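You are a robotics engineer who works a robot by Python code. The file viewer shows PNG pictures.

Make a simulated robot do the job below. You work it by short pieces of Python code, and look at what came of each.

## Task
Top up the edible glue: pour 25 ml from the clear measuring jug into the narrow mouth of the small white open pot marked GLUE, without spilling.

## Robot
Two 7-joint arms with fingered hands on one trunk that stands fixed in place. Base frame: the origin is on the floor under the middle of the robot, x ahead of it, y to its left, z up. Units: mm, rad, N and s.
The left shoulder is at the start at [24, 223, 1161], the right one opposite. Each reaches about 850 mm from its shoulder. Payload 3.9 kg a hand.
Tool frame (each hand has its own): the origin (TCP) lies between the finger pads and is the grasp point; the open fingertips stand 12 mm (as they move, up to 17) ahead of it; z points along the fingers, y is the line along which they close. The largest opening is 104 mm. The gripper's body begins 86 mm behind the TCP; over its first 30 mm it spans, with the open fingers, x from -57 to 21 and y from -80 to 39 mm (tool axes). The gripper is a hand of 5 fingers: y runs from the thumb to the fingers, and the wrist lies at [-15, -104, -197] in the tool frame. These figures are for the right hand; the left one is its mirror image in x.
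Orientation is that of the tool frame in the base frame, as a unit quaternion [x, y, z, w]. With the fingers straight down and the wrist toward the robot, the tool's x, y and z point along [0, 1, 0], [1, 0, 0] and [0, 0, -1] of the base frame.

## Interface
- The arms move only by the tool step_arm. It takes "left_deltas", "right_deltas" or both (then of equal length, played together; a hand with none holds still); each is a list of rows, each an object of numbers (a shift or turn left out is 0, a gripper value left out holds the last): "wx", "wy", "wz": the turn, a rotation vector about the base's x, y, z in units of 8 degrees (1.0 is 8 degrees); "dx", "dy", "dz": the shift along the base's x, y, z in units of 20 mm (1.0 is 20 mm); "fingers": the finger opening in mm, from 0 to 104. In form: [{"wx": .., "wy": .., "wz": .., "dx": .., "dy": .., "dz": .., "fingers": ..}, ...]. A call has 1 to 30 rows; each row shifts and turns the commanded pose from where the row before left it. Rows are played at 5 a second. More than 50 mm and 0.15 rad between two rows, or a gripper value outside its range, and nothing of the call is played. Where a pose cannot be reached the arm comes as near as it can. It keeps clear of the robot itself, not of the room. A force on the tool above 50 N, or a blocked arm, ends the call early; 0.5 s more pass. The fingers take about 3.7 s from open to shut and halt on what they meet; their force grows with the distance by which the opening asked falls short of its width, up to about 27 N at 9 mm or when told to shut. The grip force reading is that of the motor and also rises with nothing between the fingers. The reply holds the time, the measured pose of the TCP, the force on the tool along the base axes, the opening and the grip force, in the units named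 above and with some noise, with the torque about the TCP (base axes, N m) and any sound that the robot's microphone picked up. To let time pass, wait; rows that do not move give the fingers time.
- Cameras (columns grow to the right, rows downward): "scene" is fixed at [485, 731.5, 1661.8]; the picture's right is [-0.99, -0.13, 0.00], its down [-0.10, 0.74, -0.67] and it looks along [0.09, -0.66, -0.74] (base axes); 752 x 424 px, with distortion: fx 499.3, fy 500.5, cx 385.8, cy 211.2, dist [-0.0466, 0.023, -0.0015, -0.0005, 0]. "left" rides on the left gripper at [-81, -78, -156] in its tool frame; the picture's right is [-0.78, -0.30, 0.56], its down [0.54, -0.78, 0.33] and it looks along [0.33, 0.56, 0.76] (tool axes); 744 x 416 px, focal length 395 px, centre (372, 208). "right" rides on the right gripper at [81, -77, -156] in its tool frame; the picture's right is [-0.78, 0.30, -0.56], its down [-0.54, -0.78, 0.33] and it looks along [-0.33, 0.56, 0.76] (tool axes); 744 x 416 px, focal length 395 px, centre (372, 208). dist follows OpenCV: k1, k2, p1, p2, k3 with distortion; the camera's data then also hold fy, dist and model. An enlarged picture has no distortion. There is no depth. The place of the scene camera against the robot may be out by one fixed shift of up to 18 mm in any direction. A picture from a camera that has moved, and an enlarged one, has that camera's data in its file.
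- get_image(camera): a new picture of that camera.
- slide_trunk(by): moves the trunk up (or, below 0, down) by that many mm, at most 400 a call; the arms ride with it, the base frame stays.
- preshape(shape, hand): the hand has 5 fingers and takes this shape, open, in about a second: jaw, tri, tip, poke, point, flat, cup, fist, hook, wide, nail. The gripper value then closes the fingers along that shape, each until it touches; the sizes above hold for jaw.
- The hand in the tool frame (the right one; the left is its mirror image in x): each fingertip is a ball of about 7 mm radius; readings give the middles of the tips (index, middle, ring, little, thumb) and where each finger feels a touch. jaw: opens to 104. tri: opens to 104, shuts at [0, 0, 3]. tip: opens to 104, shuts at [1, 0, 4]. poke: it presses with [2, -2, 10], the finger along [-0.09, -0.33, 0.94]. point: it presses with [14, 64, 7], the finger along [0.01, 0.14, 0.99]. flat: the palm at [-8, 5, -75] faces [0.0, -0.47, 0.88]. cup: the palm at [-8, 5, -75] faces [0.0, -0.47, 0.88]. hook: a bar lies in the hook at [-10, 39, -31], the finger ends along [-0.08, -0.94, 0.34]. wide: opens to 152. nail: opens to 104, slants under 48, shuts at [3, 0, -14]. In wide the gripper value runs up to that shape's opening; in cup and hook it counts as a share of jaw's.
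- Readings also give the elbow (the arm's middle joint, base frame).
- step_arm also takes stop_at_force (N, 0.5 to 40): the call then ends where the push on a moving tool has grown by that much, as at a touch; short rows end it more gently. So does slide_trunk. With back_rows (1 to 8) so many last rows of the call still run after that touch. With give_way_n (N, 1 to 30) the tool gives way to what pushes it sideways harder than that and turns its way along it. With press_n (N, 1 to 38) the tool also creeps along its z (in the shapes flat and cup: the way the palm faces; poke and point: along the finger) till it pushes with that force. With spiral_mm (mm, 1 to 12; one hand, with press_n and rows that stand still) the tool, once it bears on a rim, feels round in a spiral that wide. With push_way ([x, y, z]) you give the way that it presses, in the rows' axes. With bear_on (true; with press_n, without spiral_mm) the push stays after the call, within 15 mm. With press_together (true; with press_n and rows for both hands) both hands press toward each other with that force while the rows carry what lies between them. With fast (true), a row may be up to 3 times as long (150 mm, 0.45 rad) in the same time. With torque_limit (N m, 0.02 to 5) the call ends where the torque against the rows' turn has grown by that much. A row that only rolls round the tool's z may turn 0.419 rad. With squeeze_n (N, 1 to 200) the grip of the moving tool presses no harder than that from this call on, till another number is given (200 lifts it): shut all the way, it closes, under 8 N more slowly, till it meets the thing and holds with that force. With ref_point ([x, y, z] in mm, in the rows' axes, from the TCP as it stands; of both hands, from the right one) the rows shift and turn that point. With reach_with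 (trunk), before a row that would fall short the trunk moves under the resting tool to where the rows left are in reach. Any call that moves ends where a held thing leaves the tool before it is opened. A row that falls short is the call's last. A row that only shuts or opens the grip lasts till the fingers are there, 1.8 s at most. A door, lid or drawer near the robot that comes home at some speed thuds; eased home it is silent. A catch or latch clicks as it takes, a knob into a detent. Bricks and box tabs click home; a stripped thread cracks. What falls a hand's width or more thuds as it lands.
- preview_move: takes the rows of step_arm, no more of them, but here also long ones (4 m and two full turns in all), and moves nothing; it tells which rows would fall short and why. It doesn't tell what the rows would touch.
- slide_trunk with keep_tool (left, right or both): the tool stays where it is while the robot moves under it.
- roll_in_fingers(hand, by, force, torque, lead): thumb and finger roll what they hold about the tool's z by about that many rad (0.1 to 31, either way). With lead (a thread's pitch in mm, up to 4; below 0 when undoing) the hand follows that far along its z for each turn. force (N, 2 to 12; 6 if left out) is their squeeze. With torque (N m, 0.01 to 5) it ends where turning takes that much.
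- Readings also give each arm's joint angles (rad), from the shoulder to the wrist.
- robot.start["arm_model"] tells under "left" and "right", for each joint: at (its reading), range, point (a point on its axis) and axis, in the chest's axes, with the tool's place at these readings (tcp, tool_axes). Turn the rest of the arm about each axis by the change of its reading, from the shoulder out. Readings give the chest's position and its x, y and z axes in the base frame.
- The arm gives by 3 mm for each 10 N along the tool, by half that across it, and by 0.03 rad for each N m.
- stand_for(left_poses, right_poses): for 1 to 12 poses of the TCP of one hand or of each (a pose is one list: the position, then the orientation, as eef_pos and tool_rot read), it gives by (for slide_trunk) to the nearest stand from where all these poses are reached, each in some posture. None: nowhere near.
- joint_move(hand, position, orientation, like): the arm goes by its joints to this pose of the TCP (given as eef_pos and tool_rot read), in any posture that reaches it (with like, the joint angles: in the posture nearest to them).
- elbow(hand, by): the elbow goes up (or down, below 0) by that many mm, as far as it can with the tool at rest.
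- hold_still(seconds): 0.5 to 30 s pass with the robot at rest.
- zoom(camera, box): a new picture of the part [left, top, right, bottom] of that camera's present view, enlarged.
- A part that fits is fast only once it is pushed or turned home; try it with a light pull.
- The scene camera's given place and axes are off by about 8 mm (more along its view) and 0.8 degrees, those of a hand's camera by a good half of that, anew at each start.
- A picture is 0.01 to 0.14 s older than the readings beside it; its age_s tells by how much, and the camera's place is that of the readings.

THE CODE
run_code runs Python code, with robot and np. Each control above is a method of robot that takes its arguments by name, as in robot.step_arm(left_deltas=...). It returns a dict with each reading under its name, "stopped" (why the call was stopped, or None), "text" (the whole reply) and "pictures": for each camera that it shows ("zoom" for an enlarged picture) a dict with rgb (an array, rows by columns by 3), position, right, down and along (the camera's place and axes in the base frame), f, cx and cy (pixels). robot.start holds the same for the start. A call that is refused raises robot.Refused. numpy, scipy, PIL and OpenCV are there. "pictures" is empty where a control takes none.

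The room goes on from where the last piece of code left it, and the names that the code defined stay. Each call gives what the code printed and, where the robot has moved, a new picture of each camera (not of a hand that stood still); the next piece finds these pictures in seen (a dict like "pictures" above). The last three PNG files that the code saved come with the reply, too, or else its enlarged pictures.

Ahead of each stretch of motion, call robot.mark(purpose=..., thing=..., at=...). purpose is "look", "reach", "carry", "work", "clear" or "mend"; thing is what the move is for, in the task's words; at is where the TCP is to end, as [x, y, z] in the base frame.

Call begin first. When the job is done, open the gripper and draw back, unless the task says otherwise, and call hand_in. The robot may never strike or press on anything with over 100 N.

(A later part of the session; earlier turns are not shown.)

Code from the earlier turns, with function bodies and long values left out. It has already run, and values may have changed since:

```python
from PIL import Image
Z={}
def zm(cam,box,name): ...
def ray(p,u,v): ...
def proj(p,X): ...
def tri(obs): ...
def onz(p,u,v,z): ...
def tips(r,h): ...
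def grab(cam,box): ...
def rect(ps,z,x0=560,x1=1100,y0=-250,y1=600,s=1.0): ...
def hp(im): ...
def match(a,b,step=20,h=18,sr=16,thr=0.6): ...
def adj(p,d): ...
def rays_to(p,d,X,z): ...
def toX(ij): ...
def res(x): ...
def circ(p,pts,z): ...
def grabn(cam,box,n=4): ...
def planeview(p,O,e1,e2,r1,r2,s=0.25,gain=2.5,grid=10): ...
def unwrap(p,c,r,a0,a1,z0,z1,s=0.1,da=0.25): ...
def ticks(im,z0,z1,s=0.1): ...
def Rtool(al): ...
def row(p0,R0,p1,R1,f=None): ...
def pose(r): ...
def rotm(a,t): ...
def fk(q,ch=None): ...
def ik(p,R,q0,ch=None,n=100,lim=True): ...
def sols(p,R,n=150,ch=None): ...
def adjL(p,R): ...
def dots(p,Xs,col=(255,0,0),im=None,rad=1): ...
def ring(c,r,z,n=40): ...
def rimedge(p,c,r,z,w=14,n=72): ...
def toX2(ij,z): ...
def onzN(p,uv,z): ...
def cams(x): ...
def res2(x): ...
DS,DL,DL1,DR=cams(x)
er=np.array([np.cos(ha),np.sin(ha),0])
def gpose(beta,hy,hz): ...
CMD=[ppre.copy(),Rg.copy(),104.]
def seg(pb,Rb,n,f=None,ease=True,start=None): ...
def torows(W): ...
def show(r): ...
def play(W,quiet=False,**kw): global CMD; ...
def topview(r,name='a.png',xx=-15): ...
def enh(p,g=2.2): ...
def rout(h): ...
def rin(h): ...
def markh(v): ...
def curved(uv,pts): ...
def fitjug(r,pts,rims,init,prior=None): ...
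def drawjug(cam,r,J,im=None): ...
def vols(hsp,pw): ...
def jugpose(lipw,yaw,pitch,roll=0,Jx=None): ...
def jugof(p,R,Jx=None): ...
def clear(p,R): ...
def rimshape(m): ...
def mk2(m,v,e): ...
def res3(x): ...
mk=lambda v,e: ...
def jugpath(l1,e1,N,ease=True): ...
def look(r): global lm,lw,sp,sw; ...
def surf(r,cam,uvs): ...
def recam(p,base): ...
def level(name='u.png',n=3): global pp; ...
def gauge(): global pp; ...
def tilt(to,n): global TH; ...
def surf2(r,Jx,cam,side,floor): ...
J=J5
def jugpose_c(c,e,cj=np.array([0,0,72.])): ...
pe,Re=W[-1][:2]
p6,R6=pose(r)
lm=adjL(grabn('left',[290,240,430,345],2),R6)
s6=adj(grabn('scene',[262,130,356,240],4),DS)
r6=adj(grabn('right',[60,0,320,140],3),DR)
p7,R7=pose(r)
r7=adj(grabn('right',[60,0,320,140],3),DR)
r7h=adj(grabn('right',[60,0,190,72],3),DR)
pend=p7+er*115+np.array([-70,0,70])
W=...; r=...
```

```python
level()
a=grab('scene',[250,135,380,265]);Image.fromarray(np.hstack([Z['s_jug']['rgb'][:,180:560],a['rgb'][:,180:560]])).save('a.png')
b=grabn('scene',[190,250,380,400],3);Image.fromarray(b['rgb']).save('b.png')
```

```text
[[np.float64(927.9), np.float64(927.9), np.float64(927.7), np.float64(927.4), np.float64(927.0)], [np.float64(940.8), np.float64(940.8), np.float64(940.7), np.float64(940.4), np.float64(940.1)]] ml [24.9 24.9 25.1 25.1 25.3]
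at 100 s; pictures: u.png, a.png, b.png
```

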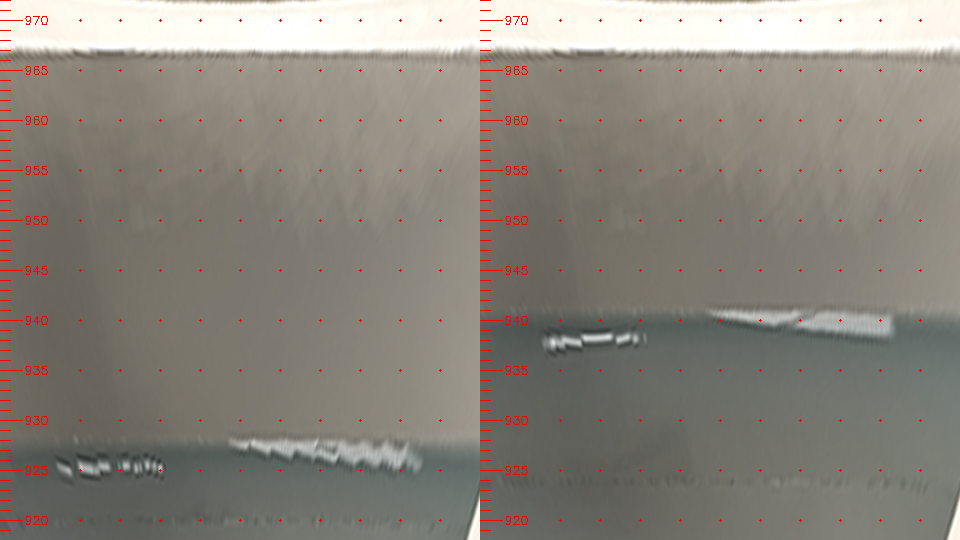

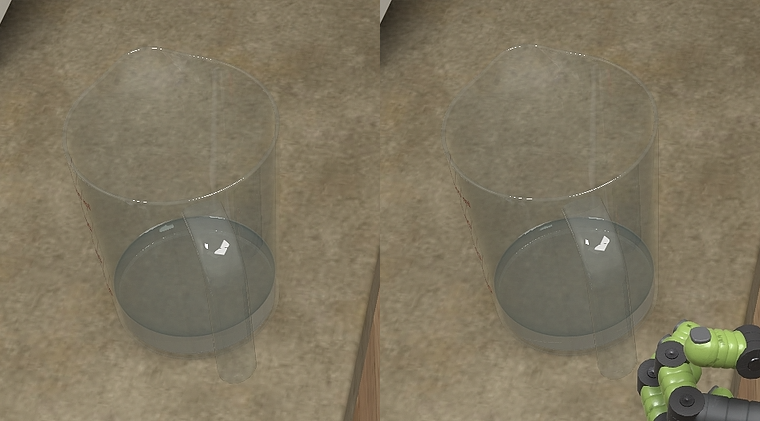

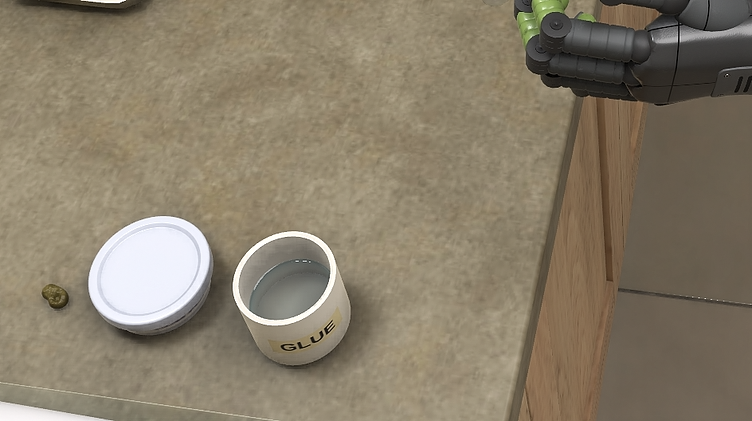

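Request:
hand_in()

```text
Handed in.
```

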